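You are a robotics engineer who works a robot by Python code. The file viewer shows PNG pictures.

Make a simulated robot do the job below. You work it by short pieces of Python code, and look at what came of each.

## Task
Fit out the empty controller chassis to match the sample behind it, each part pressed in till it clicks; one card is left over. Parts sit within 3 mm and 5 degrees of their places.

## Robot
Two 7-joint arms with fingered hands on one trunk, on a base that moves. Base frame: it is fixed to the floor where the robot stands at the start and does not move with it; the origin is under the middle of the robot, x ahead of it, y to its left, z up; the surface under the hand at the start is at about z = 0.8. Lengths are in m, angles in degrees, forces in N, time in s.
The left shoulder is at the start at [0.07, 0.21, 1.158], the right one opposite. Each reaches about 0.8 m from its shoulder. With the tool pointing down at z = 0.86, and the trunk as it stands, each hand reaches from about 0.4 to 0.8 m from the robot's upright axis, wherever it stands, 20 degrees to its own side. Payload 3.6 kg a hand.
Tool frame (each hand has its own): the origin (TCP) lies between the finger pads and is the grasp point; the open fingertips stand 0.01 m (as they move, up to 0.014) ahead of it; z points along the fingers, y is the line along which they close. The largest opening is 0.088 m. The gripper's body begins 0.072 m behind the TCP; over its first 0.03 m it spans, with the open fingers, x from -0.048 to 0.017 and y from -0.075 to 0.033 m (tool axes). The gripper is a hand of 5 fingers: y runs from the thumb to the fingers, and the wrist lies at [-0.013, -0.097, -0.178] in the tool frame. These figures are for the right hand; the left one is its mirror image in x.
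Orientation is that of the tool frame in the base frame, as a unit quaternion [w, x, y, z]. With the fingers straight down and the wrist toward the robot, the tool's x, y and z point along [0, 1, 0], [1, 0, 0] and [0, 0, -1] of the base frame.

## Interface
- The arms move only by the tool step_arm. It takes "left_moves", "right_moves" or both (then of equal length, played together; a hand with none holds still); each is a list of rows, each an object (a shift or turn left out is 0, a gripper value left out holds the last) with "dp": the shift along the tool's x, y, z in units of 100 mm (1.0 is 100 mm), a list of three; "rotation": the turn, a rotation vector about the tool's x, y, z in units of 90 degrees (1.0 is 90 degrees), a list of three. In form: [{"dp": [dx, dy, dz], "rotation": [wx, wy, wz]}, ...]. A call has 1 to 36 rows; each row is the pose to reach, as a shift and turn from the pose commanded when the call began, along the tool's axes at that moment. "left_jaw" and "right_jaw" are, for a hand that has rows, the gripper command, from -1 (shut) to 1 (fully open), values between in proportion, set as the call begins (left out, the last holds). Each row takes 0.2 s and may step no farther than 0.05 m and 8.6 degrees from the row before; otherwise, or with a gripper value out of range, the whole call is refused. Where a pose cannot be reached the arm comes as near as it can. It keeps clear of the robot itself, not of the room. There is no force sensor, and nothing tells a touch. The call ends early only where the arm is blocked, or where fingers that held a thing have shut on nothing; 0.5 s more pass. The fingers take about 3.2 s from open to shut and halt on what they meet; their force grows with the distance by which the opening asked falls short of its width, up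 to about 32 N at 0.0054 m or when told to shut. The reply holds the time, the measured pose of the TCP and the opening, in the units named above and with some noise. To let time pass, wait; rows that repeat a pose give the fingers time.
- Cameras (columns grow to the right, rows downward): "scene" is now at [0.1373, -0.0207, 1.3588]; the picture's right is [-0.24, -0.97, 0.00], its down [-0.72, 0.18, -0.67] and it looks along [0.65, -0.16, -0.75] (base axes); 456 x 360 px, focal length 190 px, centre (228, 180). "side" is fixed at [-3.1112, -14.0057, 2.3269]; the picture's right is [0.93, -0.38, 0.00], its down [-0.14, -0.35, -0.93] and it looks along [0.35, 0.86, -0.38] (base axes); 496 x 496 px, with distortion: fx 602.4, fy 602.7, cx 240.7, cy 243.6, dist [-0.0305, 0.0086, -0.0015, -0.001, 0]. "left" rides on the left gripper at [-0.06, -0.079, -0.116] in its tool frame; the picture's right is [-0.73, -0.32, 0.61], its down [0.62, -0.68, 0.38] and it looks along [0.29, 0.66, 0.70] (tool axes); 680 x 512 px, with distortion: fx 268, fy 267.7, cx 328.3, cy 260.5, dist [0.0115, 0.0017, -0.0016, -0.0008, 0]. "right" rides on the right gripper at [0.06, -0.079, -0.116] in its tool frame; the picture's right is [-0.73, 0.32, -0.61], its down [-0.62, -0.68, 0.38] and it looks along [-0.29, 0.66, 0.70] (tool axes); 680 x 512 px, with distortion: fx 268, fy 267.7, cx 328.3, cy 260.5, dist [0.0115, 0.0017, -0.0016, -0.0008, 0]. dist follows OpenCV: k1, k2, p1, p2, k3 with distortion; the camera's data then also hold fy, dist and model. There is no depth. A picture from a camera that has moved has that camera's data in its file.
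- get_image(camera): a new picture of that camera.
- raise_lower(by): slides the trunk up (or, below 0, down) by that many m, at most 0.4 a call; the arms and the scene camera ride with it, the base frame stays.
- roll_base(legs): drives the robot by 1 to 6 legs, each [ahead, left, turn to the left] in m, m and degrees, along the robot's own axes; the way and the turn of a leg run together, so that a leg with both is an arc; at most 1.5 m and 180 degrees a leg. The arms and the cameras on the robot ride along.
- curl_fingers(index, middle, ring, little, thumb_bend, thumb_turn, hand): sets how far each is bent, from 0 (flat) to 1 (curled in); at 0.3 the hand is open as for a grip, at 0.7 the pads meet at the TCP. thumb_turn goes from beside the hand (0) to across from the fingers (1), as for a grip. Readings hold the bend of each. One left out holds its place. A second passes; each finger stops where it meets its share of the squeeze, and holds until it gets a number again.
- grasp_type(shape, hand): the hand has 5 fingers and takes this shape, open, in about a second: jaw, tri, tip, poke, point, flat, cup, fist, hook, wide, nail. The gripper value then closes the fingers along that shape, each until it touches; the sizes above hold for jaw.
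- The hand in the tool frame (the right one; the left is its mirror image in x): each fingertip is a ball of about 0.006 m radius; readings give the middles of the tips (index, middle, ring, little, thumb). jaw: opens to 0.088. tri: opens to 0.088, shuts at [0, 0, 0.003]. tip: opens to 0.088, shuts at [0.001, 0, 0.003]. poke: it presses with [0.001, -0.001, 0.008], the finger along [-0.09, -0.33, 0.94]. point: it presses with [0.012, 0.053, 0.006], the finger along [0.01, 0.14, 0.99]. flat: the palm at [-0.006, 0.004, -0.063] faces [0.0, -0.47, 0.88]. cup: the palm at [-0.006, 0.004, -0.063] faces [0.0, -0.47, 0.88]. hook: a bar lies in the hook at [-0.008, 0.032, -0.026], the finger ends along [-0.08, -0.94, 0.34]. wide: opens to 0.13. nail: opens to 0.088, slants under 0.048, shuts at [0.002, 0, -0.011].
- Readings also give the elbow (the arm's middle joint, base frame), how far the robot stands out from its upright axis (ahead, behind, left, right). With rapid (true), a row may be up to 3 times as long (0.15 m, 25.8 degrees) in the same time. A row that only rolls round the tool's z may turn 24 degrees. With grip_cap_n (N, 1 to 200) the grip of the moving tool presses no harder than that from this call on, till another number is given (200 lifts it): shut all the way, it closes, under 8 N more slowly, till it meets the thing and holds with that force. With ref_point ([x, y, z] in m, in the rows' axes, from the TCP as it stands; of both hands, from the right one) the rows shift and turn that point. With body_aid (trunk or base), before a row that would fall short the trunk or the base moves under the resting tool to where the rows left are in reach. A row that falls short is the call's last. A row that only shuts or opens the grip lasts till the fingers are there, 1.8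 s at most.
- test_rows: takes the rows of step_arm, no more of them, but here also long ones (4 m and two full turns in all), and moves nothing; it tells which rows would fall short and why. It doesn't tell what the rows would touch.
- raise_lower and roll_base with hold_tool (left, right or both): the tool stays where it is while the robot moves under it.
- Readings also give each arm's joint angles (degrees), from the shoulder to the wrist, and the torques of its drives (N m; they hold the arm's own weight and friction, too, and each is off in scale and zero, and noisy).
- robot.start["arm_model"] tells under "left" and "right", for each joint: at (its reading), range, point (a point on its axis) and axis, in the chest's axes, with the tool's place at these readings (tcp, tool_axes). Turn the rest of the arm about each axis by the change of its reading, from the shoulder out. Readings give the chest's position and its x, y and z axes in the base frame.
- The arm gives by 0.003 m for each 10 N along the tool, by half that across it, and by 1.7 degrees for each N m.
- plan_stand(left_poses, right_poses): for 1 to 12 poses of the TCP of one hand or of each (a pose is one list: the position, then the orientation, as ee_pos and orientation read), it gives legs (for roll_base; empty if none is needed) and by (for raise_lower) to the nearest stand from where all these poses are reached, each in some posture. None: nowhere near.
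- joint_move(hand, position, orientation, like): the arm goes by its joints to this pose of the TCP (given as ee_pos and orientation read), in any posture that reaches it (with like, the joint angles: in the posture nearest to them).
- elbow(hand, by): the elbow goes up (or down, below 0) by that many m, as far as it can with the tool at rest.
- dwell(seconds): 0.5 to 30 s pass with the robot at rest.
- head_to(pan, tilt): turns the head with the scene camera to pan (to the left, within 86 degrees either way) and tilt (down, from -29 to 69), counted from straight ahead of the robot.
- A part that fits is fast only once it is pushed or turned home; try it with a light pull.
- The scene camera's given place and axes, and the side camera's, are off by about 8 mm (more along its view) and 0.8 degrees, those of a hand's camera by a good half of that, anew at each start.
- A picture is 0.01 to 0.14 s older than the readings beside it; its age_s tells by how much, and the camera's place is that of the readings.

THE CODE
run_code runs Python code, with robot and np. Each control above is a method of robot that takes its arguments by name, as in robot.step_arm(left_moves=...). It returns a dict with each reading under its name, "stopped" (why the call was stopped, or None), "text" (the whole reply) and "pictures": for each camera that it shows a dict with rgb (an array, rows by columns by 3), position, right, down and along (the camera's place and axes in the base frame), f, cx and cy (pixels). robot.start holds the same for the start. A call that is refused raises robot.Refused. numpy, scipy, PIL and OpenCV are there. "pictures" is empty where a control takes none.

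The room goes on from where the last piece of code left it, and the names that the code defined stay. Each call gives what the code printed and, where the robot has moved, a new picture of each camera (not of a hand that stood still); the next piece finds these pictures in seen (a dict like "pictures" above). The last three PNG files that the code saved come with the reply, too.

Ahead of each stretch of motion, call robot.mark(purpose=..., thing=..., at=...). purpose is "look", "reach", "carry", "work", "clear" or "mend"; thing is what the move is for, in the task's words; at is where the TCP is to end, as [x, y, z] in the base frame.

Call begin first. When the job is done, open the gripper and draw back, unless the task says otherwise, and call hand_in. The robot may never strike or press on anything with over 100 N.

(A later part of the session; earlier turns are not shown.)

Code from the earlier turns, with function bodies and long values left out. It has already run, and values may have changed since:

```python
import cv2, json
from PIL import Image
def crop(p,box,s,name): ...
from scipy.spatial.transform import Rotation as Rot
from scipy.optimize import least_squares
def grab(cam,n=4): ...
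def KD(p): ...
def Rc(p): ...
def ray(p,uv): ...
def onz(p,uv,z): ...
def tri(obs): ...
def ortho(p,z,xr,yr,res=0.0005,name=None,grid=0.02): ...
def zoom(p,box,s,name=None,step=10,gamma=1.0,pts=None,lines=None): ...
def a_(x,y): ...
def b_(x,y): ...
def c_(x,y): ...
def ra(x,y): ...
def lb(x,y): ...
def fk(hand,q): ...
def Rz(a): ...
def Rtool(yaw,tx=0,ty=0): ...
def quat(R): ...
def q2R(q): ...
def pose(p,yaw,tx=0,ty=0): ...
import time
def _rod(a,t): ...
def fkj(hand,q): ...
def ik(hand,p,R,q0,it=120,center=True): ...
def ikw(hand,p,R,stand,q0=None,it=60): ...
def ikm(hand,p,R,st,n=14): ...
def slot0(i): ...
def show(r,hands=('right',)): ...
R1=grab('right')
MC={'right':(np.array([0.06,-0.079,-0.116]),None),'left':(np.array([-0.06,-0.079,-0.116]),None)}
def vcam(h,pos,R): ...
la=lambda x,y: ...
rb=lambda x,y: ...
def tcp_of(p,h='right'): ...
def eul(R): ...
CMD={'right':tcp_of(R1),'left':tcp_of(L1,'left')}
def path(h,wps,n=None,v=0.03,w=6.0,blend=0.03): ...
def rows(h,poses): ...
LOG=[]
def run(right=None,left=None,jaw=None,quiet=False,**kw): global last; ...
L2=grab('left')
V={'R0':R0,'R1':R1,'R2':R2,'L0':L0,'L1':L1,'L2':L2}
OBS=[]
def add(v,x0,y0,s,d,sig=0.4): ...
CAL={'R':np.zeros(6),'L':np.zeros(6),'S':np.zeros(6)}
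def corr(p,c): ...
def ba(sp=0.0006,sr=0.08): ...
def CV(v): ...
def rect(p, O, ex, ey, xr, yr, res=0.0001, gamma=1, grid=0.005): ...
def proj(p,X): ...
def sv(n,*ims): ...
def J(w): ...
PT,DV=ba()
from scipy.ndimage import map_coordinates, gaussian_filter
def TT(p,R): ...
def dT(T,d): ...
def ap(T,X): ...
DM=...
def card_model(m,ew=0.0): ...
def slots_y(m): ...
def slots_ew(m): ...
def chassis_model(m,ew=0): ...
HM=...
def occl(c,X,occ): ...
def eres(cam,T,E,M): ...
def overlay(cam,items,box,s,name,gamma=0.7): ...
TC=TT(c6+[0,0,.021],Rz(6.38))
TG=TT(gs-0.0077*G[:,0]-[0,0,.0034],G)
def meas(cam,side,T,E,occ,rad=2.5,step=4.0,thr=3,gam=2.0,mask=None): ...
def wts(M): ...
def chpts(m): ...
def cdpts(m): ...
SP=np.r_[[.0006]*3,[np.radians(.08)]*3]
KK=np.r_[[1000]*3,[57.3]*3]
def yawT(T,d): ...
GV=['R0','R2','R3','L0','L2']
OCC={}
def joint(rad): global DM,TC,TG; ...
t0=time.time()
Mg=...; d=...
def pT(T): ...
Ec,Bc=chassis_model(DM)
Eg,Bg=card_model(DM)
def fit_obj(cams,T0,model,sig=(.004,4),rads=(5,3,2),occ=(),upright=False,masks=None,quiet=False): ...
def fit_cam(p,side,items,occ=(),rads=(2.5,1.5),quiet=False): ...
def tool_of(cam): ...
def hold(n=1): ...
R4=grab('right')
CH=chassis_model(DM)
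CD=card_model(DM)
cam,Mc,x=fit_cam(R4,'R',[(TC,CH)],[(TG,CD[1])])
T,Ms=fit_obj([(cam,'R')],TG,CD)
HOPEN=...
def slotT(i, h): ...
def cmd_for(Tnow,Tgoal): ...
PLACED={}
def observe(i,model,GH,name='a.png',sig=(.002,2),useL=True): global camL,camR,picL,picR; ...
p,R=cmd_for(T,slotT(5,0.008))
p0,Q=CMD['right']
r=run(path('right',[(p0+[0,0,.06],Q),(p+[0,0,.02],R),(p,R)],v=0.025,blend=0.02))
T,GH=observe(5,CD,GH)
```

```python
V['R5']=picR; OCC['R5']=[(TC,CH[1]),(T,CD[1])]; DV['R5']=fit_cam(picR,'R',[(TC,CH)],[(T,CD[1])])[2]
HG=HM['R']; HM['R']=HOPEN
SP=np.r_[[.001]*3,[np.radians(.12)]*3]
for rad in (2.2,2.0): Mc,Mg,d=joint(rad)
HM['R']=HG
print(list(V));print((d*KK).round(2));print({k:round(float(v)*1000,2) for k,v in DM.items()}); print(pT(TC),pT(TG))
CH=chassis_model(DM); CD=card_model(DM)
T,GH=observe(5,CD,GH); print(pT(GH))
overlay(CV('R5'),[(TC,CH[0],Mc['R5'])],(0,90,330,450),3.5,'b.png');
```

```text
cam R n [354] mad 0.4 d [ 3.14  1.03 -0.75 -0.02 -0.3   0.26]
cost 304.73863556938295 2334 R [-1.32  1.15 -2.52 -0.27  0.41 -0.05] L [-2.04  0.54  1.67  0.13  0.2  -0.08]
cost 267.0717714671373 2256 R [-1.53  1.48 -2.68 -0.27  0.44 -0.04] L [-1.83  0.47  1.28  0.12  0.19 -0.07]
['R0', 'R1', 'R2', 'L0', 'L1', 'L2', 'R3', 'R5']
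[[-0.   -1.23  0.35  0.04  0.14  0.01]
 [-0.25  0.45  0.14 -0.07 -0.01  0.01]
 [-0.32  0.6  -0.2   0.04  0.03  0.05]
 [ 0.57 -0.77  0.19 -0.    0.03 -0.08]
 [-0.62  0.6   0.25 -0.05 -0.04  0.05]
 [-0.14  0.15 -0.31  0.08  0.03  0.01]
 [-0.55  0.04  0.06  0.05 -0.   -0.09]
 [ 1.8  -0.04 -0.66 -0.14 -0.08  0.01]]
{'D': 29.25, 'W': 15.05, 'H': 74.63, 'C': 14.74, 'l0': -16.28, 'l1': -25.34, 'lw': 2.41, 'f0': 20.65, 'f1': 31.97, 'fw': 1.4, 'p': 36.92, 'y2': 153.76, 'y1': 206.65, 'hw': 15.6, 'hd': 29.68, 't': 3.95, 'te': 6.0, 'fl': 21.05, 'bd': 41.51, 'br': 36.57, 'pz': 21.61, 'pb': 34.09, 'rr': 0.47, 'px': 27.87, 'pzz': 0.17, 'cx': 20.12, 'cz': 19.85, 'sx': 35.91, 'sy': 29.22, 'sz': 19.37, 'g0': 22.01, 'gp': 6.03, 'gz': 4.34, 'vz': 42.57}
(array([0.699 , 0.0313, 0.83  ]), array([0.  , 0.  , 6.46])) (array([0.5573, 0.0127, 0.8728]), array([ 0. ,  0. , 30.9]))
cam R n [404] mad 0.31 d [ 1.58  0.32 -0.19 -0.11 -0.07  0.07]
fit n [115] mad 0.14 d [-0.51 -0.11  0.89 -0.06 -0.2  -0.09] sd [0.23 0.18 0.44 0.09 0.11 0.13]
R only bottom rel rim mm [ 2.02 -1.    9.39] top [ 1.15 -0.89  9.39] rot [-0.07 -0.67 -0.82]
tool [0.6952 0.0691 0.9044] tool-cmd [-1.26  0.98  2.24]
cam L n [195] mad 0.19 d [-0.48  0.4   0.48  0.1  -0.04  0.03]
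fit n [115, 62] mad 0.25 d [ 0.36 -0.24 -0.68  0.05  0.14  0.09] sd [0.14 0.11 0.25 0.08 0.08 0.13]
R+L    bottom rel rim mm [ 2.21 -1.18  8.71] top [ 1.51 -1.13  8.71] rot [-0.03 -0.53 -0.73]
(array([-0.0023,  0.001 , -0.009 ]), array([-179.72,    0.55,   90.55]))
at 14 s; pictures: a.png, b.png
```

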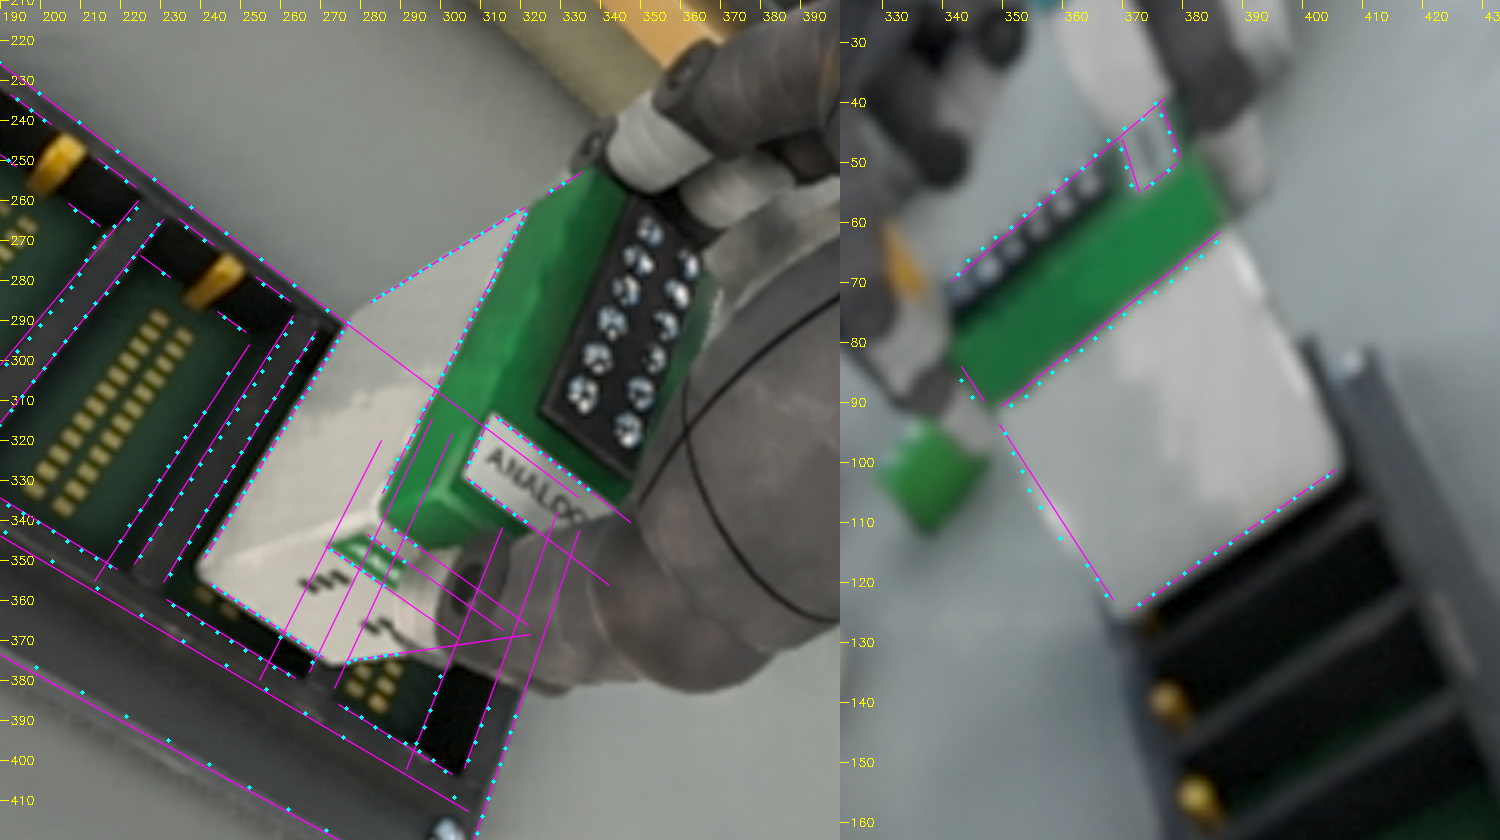

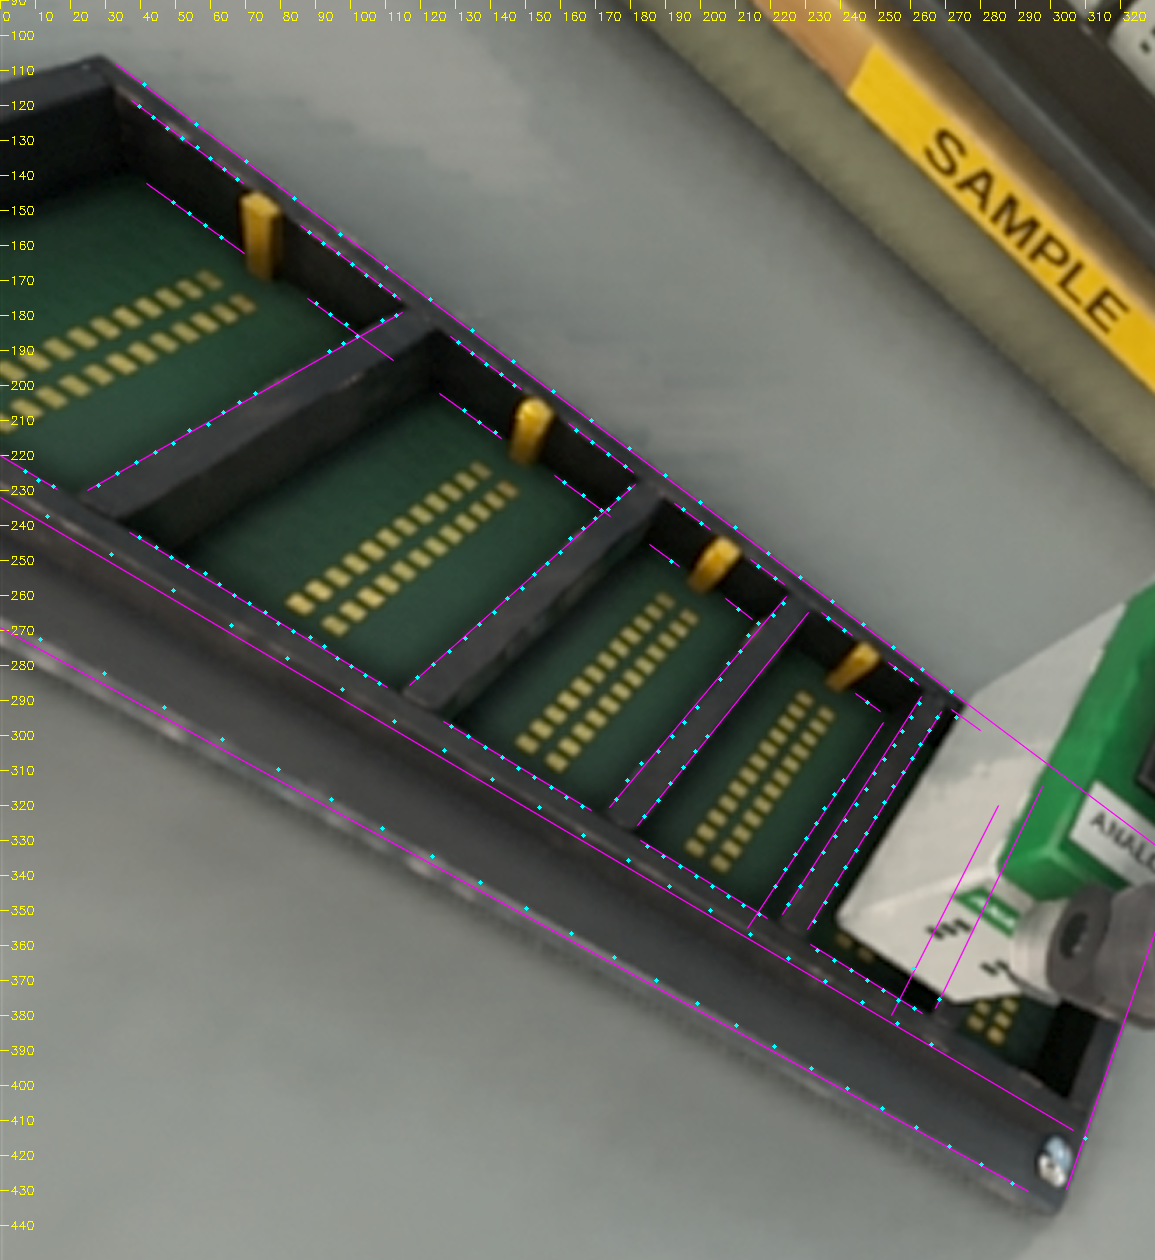

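```python
p,R=cmd_for(T,slotT(5,0.002))
robot.mark(purpose='carry',thing='green analogue card',at=p.tolist())
r=run(path('right',[(p,R)],n=2))
T,GH=observe(5,CD,GH); print(pT(GH))
```

```text
right t 14.4 tcp [0.6932 0.0707 0.8949] [-0.43  0.31  6.86] err mm [-1.5  1.6 -0.5] read [0.6937, 0.0694, 0.8943] w 0.0461 q [90.0, 23.0, -105.0, 94.0, -129.0, 67.0, -97.0]
cam R n [397] mad 0.44 d [ 1.35 -0.3  -1.01 -0.21  0.05  0.14]
fit n [115] mad 0.16 d [-0.28  0.21  0.54  0.02 -0.04 -0.05] sd [0.25 0.18 0.46 0.09 0.12 0.14]
R only bottom rel rim mm [-0.68 -0.11  1.37] top [-0.96  0.08  1.37] rot [-0.14 -0.22 -0.43]
tool [0.6929 0.0698 0.8965] tool-cmd [-1.87  0.75  1.07]
cam L n [180] mad 0.39 d [-0.09 -0.97  2.39 -0.14  0.03  0.21]
fit n [116, 64] mad 0.38 d [ 1.03 -0.72 -2.02  0.2   0.42  0.36] sd [0.14 0.11 0.26 0.09 0.09 0.14]
R+L    bottom rel rim mm [-0.18 -0.59 -0.64] top [ 0.07 -0.65 -0.64] rot [ 0.05  0.2  -0.08]
(array([-0.0028,  0.0018, -0.0075]), array([-179.51,    0.18,   90.24]))
at 14 s; pictures: scene, right, side, a.png
```

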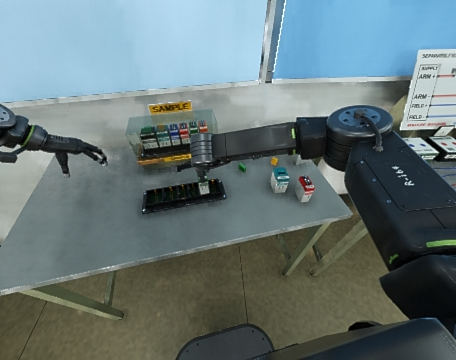

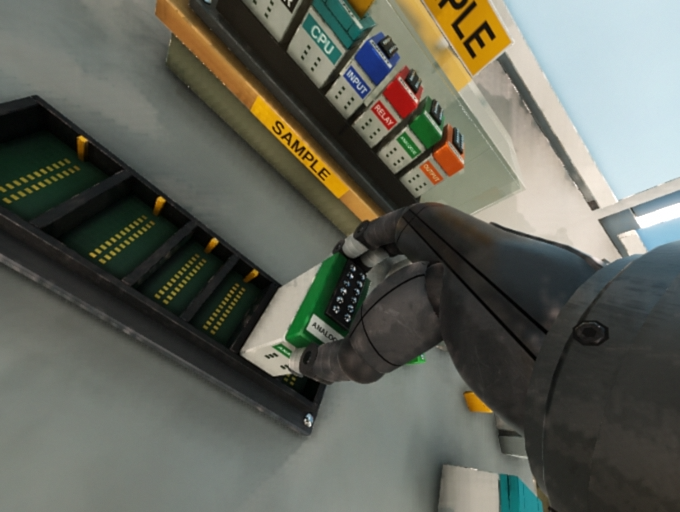

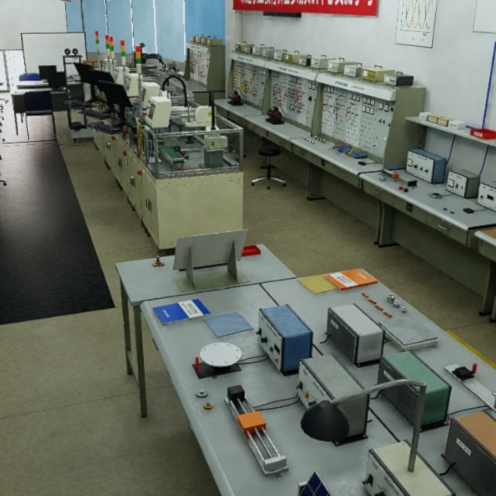

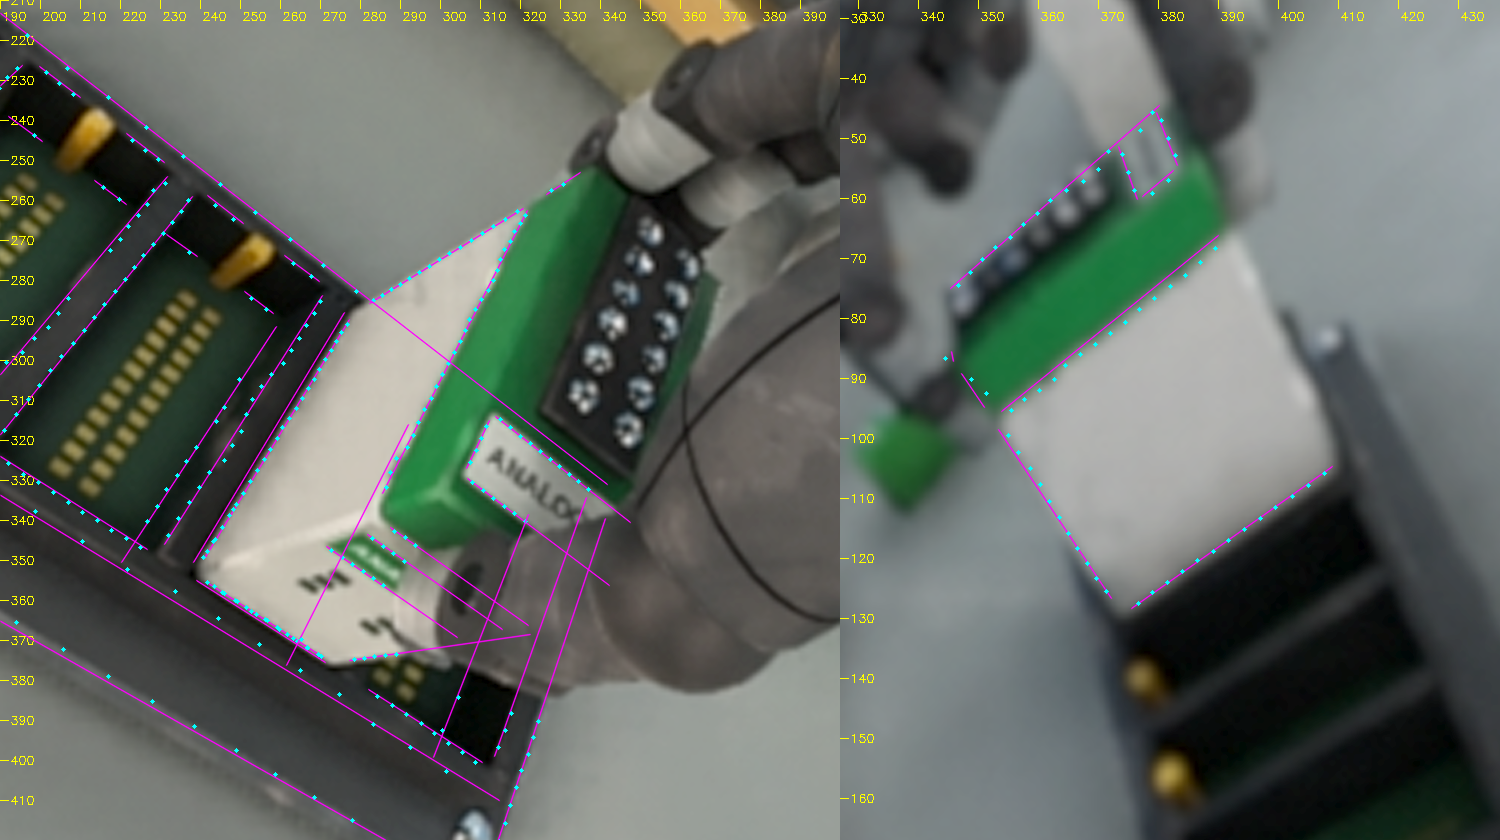

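```python
def grow(B,g): return [(np.array(lo)-g,np.array(hi)+g) for lo,hi in B]
def fit_cam(p,side,items,occ=(),rads=(3,2,1.5),quiet=False):
    x=np.zeros(6); g=.0035 if side=='R' else .006
    for rad in rads:
        cam=corr(p,CAL[side]+x); Ms=[]
        for j,(T,m) in enumerate(items):
            oc=[(t,mm[1] if (k==j or k==0) else grow(mm[1],g)) for k,(t,mm) in enumerate(items)]+[(t,grow(B,g)) for t,B in occ]
            E={k:e for k,e in m[0].items() if k not in ('outF','plbF','pltF')} if (j==0 and side=='R') else m[0]
            Ms.append(meas(cam,side,T,E,oc,rad))
        f=lambda x:np.concatenate([eres(corr(p,CAL[side]+x),T,m[0],M)*wts(M)/(.6 if side=='R' else .9) for (T,m),M in zip(items,Ms)]+[x/SP/1.2])
        so=least_squares(f,x,loss='soft_l1',x_scale=SP); x=so.x
    if not quiet: print('cam',side,'n',[len(M) for M in Ms],'mad',np.median(np.abs(so.fun)).round(2),'d',(x*KK).round(2))
    return corr(p,CAL[side]+x),Ms,x
T,GH=observe(5,CD,GH); print(pT(GH),picL['position'],L2['position'])
zoom(picR,(220,270,320,390),9,'b.png',gamma=0.5);
```

```text
cam R n [336] mad 0.27 d [ 1.03  0.01 -0.89 -0.05  0.14  0.11]
fit n [115] mad 0.16 d [-1.01  0.71  1.95 -0.19 -0.41 -0.34] sd [0.26 0.19 0.48 0.09 0.12 0.15]
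R only bottom rel rim mm [-0.31 -0.12  1.19] top [-0.78  0.11  1.19] rot [-0.17 -0.37 -0.34]
tool [0.693  0.0699 0.8963] tool-cmd [-1.7   0.81  0.94]
cam L n [172] mad 0.16 d [-0.32  0.69  0.39  0.01 -0.12 -0.02]
fit n [115, 63] mad 0.3 d [ 0.19 -0.11 -0.34  0.01  0.07  0.06] sd [0.15 0.12 0.27 0.08 0.09 0.13]
R+L    bottom rel rim mm [-0.2  -0.22  0.85] top [-0.59 -0.01  0.85] rot [-0.16 -0.3  -0.28]
(array([-0.0022,  0.001 , -0.0092]), array([-179.69,    0.52,   90.53])) [0.6125 0.4473 1.0747] [0.6122 0.4471 1.0742]
at 14 s; pictures: a.png, b.png
```

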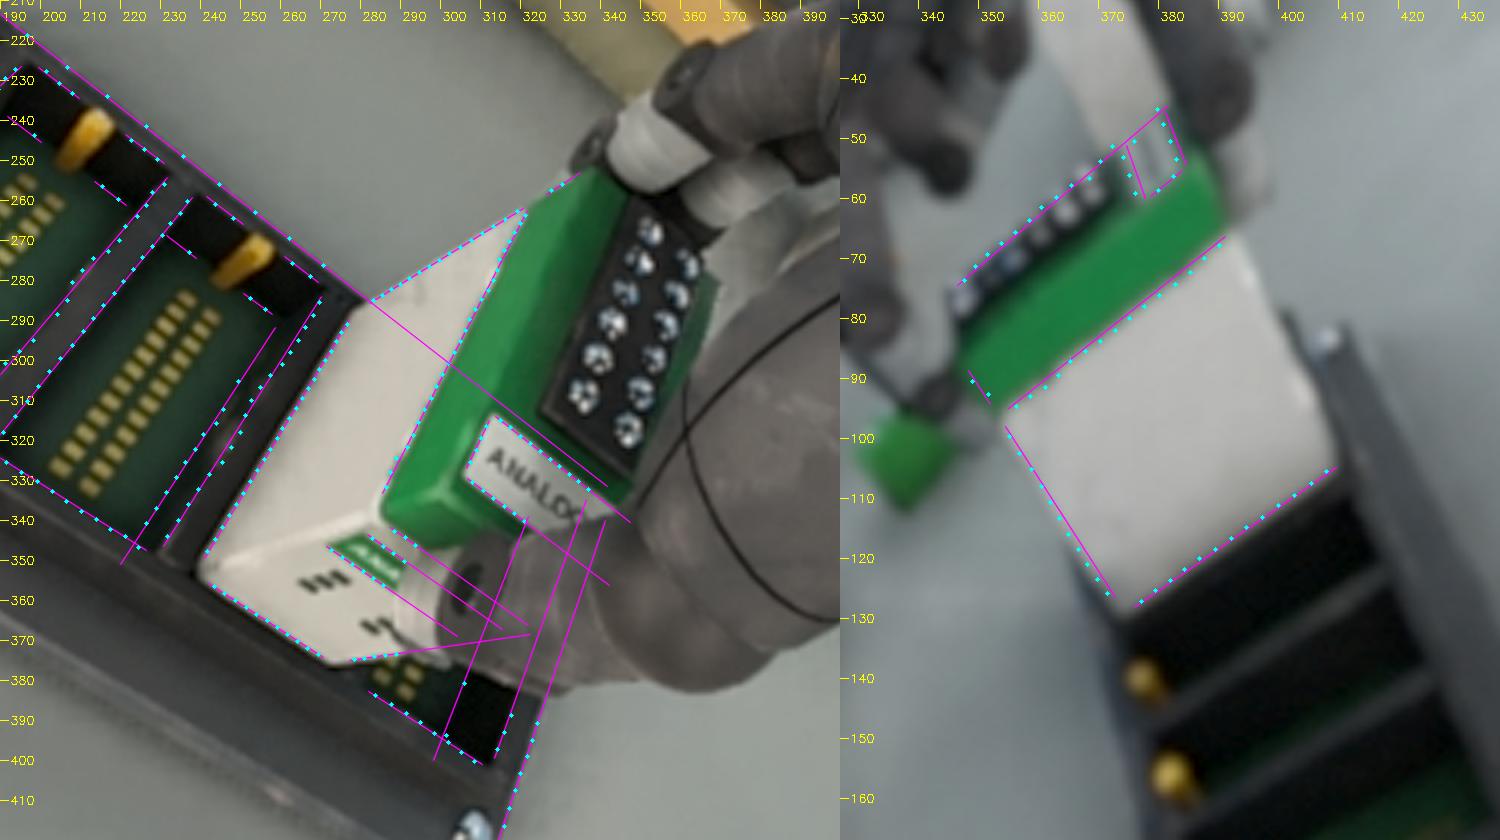

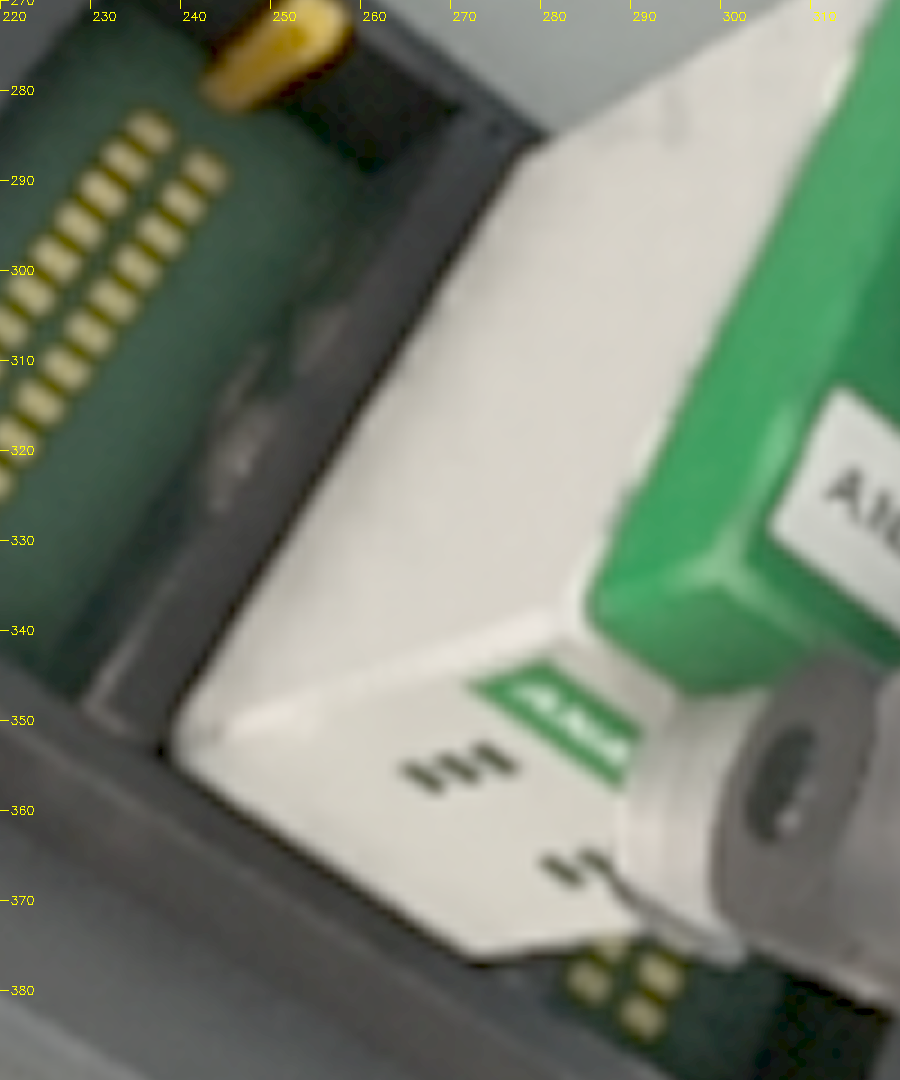

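```python
p,R=cmd_for(T,slotT(5,-0.008))
robot.mark(purpose='carry',thing='green analogue card',at=p.tolist())
r=run(path('right',[(p,R)],n=4)); print(r['right_joint torques'],LOG[-2][3]['right_joint torques'])
T,GH=observe(5,CD,GH); print(pT(GH))
```

```text
right t 15.6 tcp [0.6939 0.0708 0.8855] [0.05 0.7  7.4 ] err mm [-1.3  1.6 -1.1] read [0.6932, 0.0699, 0.886] w 0.0461 q [89.0, 23.0, -105.0, 93.0, -129.0, 66.0, -97.0]
[15.01, -0.53, 5.39, 0.79, -0.41, -0.09, 0.07] [15.26, -0.82, 5.09, 0.13, -0.58, 0.03, 0.12]
cam R n [333] mad 0.26 d [ 0.87 -0.01 -1.5  -0.04  0.18  0.06]
fit n [81] mad 0.17 d [-0.18  0.15  0.37 -0.37 -0.16 -0.01] sd [0.3  0.23 0.58 0.25 0.23 0.22]
R only bottom rel rim mm [-0.21  0.15 -7.84] top [-0.3   0.29 -7.84] rot [-0.11 -0.07  0.28]
tool [0.6934 0.0701 0.8873] tool-cmd [-1.87  0.96  0.74]
cam L n [165] mad 0.19 d [-0.71  0.62  1.05  0.02 -0.07  0.  ]
fit n [80, 50] mad 0.45 d [ 0.49 -0.29 -0.9  -0.04  0.16  0.27] sd [0.19 0.15 0.36 0.23 0.19 0.2 ]
R+L    bottom rel rim mm [ 0.08 -0.19 -8.74] top [ 0.2  -0.   -8.74] rot [-0.14  0.09  0.54]
(array([-0.0024,  0.0013, -0.0086]), array([179.9 ,   0.51,  90.27]))
at 16 s; pictures: scene, right, side, a.png
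```

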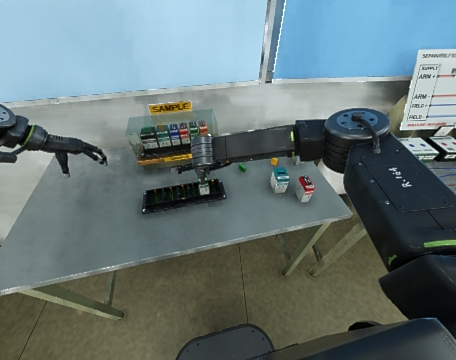

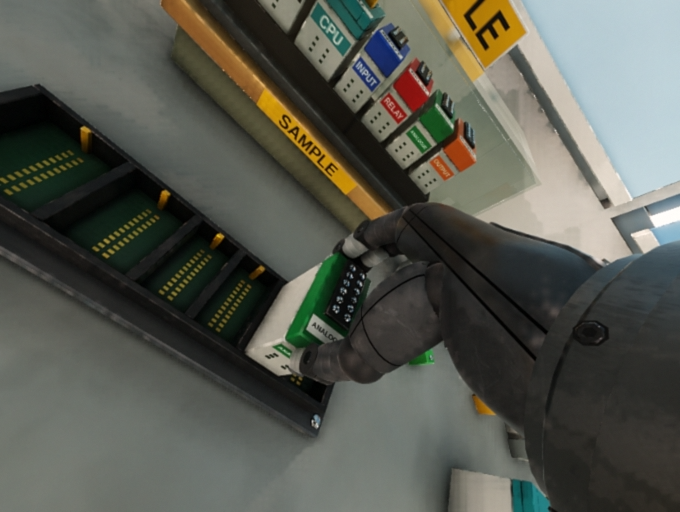

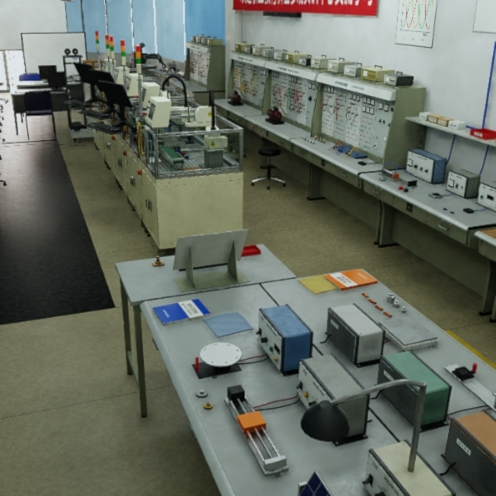

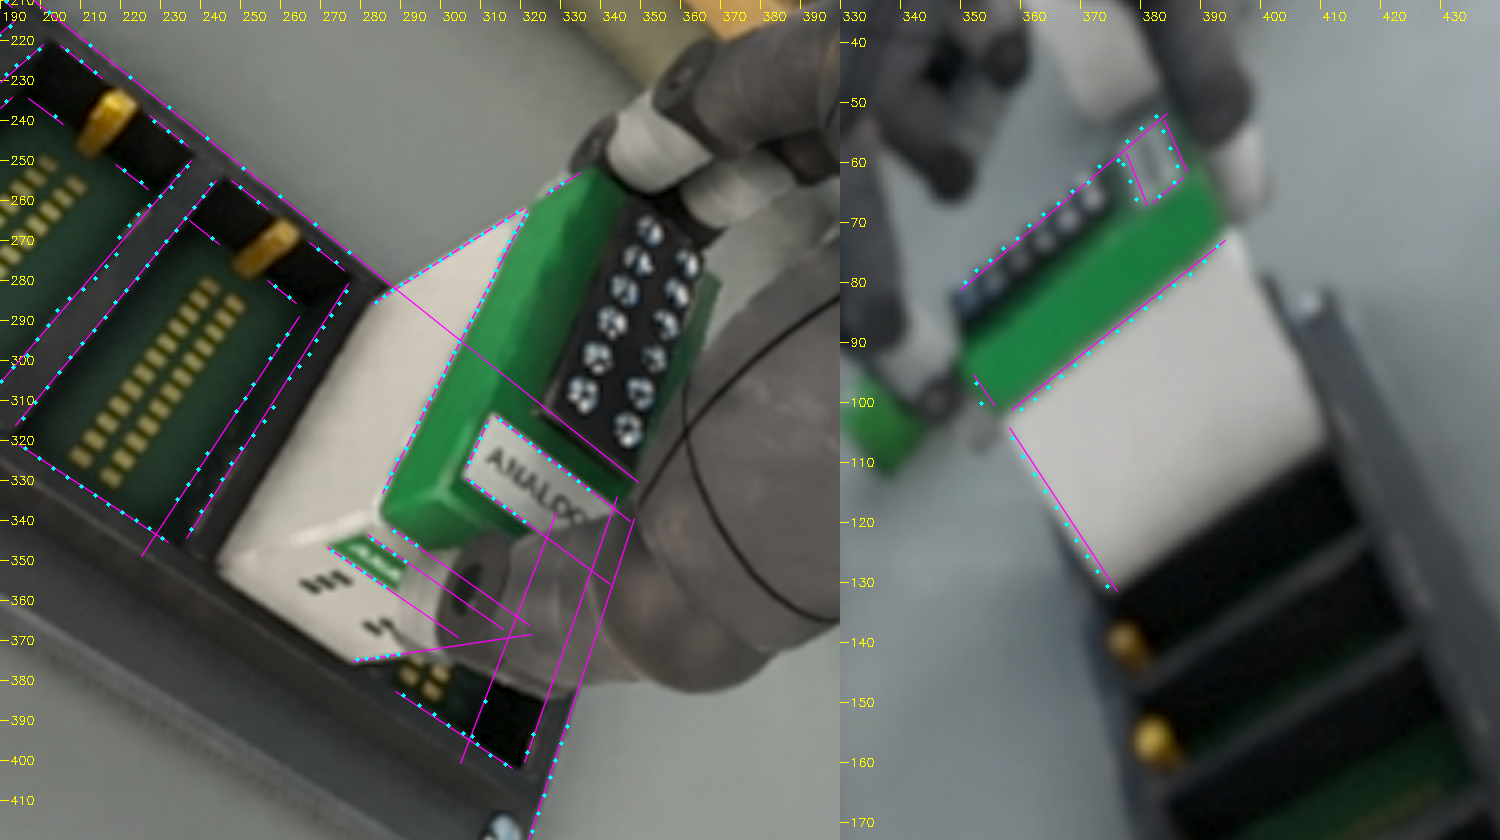

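```python
def dz(d,n=None,**kw):
    p,R=CMD['right']; r=run(path('right',[(p+[0,0,d],R)],n=n),**kw); print('tq',r['right_joint torques'],'tips',[r['right_fingertips'][k] for k in (0,1,4)]); return r
robot.mark(purpose='work',thing='green analogue card',at=(CMD['right'][0]+[0,0,-.018]).tolist())
r=dz(-0.018,6)
T,GH=observe(5,CD,GH); print(pT(GH))
```

```text
right t 17.1 tcp [0.6937 0.071  0.8742] [0.21 0.47 7.12] err mm [-1.5  1.8  5.7] read [0.6944, 0.0693, 0.8731] w 0.0461 q [88.0, 22.0, -106.0, 92.0, -131.0, 64.0, -96.0]
tq [8.48, -1.92, 0.92, 1.45, 0.65, -0.19, 0.0] tips [[0.0067, 0.0327, 0.0039], [-0.0084, 0.0326, 0.0034], [0.0006, -0.0304, 0.0032]]
cam R n [335] mad 0.21 d [ 1.39  0.34 -0.53  0.04 -0.04 -0.01]
fit n [75] mad 0.19 d [-0.55  0.1   1.91 -0.04  0.08 -0.6 ] sd [0.3  0.26 0.59 0.33 0.25 0.21]
R only bottom rel rim mm [ -0.09   0.03 -18.88] top [ -0.02  -0.12 -18.88] rot [ 0.11  0.05 -0.16]
tool [0.6938 0.07   0.8753] tool-cmd [-1.5   0.85  6.7 ]
cam L n [173] mad 0.15 d [-0.07  0.61  0.31 -0.   -0.12 -0.05]
fit n [75, 44] mad 0.49 d [ 0.66 -0.46 -1.23  0.16  0.28  0.22] sd [0.2  0.18 0.38 0.31 0.22 0.25]
R+L    bottom rel rim mm [  0.21  -0.22 -20.11] top [  0.64  -0.58 -20.11] rot [0.27 0.33 0.05]
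(array([-0.0028,  0.0014, -0.0093]), array([-179.97,    0.15,   90.66]))
at 17 s; pictures: scene, right, side, a.png
```

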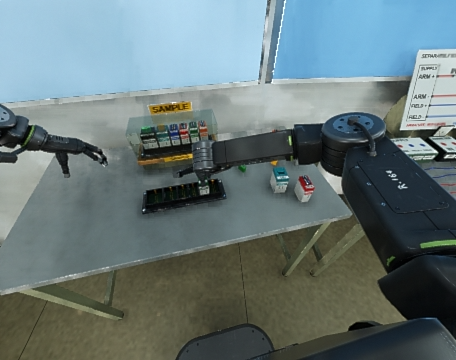

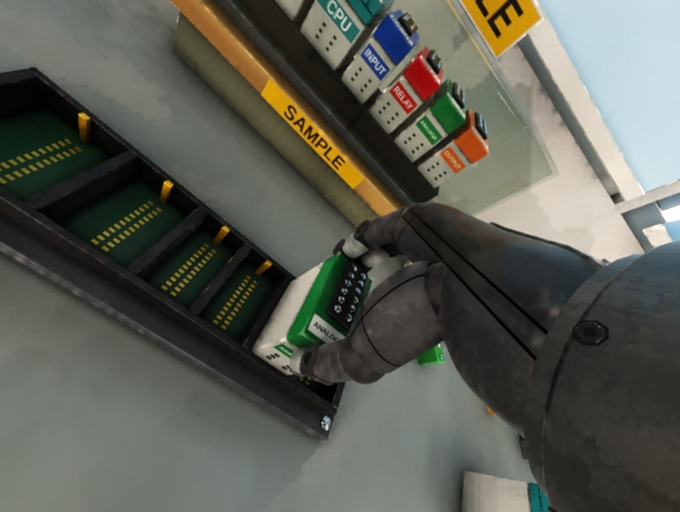

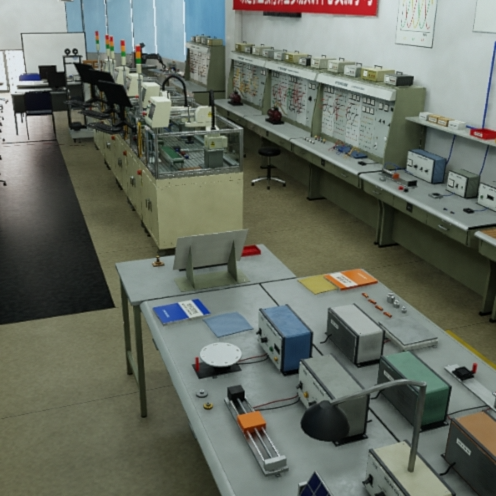

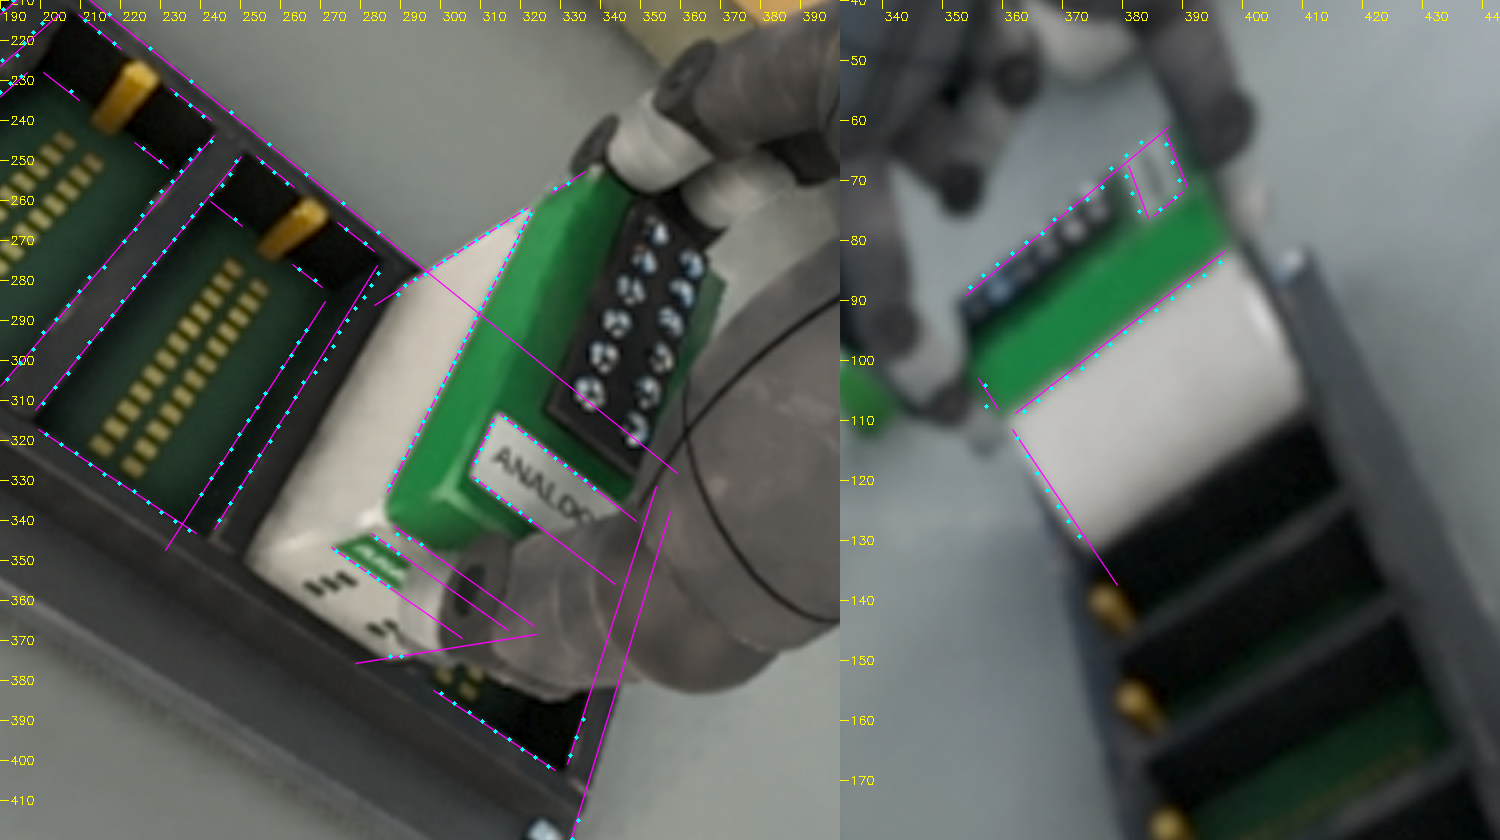

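```python
zoom(picR,(290,0,500,200),6,'a.png',gamma=0.8)
l1=lambda x,y:(315+x/6,65+y/6)
zoom(R1,(60,0,300,190),5,'b.png',gamma=0.7);
```

```text
at 17 s; pictures: a.png, b.png
```

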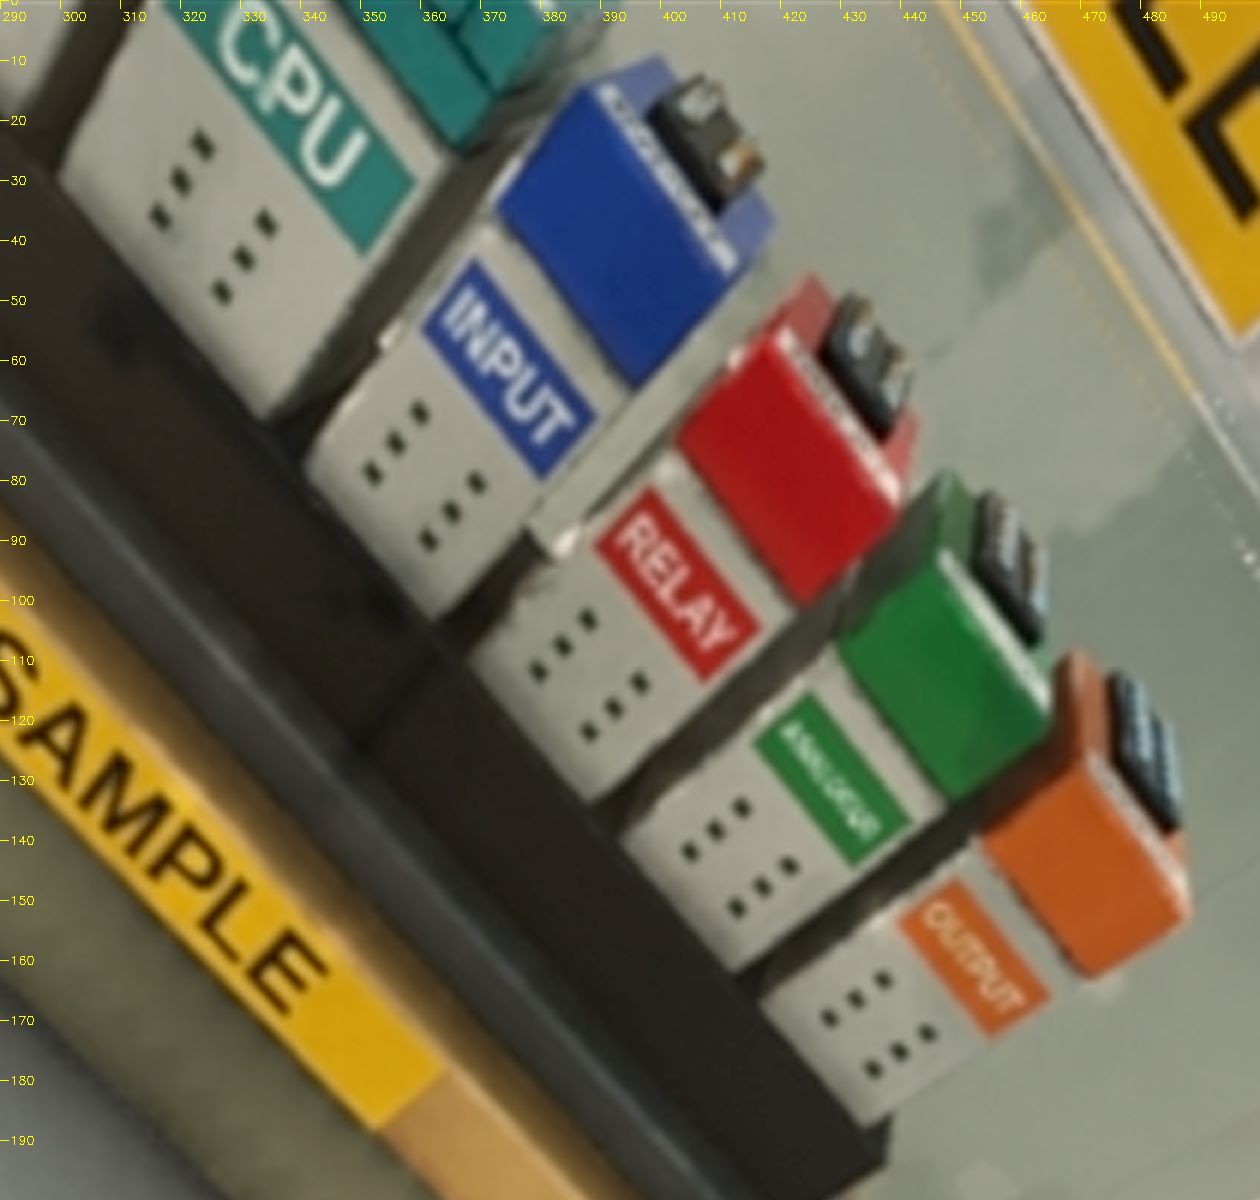

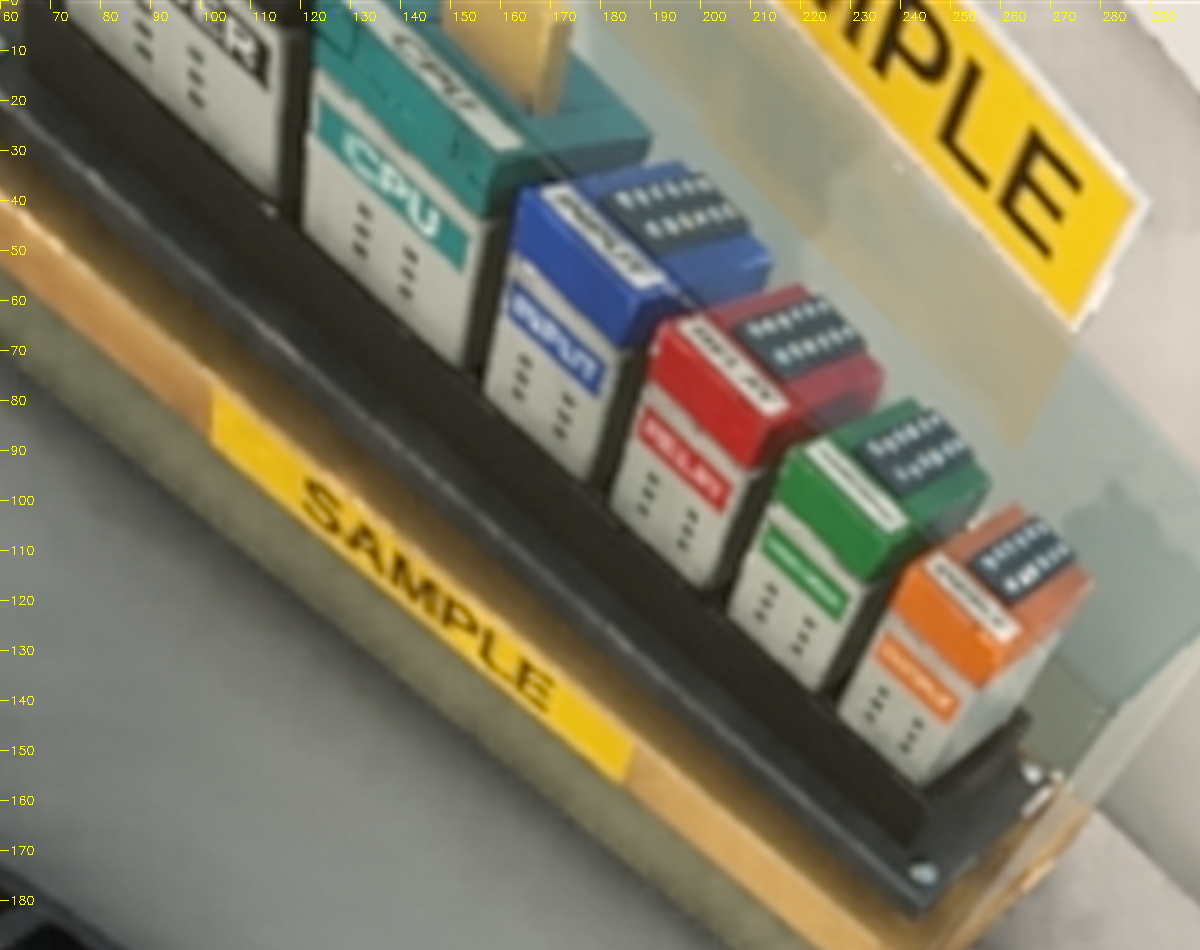

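```python
Lprev=picL
robot.mark(purpose='work',thing='green analogue card',at=(CMD['right'][0]+[0,0,-.004]).tolist())
r=dz(-0.004,4,jaw=-1,grip_cap_n=200)
T,GH=observe(5,CD,GH); print(pT(GH))
def shift(pa,pb,box):
    x0,y0,x1,y1=box; g=lambda p:cv2.cvtColor(p['rgb'],cv2.COLOR_RGB2GRAY).astype(np.float32)
    W=np.array([[1,0,x0],[0,1,y0]],np.float32); cc,W=cv2.findTransformECC(g(pa)[y0:y1,x0:x1],g(pb),W,cv2.MOTION_TRANSLATION,(3,100,1e-6),None,1); return (W[:,2]-[x0,y0]).round(2),round(cc,3)
print(shift(Lprev,picL,(360,84,384,112)),shift(Lprev,picL,(365,135,440,185)),proj(camL,ap(T,[[0,0,-.001]]))-proj(camL,ap(T,[[0,0,0]])))
```

```text
right t 18.1 tcp [0.6943 0.0698 0.8733] [0.12 0.3  7.22] err mm [-1.   0.6  8.7] read [0.6948, 0.0708, 0.8723] w 0.0437 q [88.0, 22.0, -106.0, 92.0, -131.0, 64.0, -96.0]
tq [5.27, -1.95, -0.32, 0.97, 0.98, -0.15, -0.12] tips [[0.0053, 0.0332, 0.0027], [-0.0066, 0.0331, 0.0029], [0.0005, -0.0313, 0.0016]]
cam R n [337] mad 0.24 d [ 0.16 -0.17 -0.96  0.03 -0.01  0.2 ]
fit n [72] mad 0.27 d [ 0.18 -0.13  0.86 -0.1   0.53  0.49] sd [0.31 0.23 0.57 0.3  0.25 0.21]
R only bottom rel rim mm [  0.04  -0.38 -20.47] top [  0.82  -0.63 -20.47] rot [0.2  0.6  0.48]
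tool [0.6938 0.0701 0.874 ] tool-cmd [-1.46  0.94  9.48]
cam L n [169] mad 0.18 d [ 0.07  0.44  0.19 -0.02 -0.14 -0.07]
fit n [72, 45] mad 0.39 d [ 0.    0.05  0.07 -0.19 -0.12  0.07] sd [0.18 0.15 0.33 0.28 0.2  0.2 ]
R+L    bottom rel rim mm [  0.2   -0.57 -20.4 ] top [  0.82  -0.59 -20.4 ] rot [0.02 0.48 0.56]
(array([-0.0028,  0.0016, -0.0102]), array([179.75,  -0.26,  90.09]))
(array([0.  , 0.02]), 0.991) (array([-0.3 ,  0.19]), 0.99) [[0.37658263 0.64580391]]
at 18 s; pictures: scene, side, a.png
```

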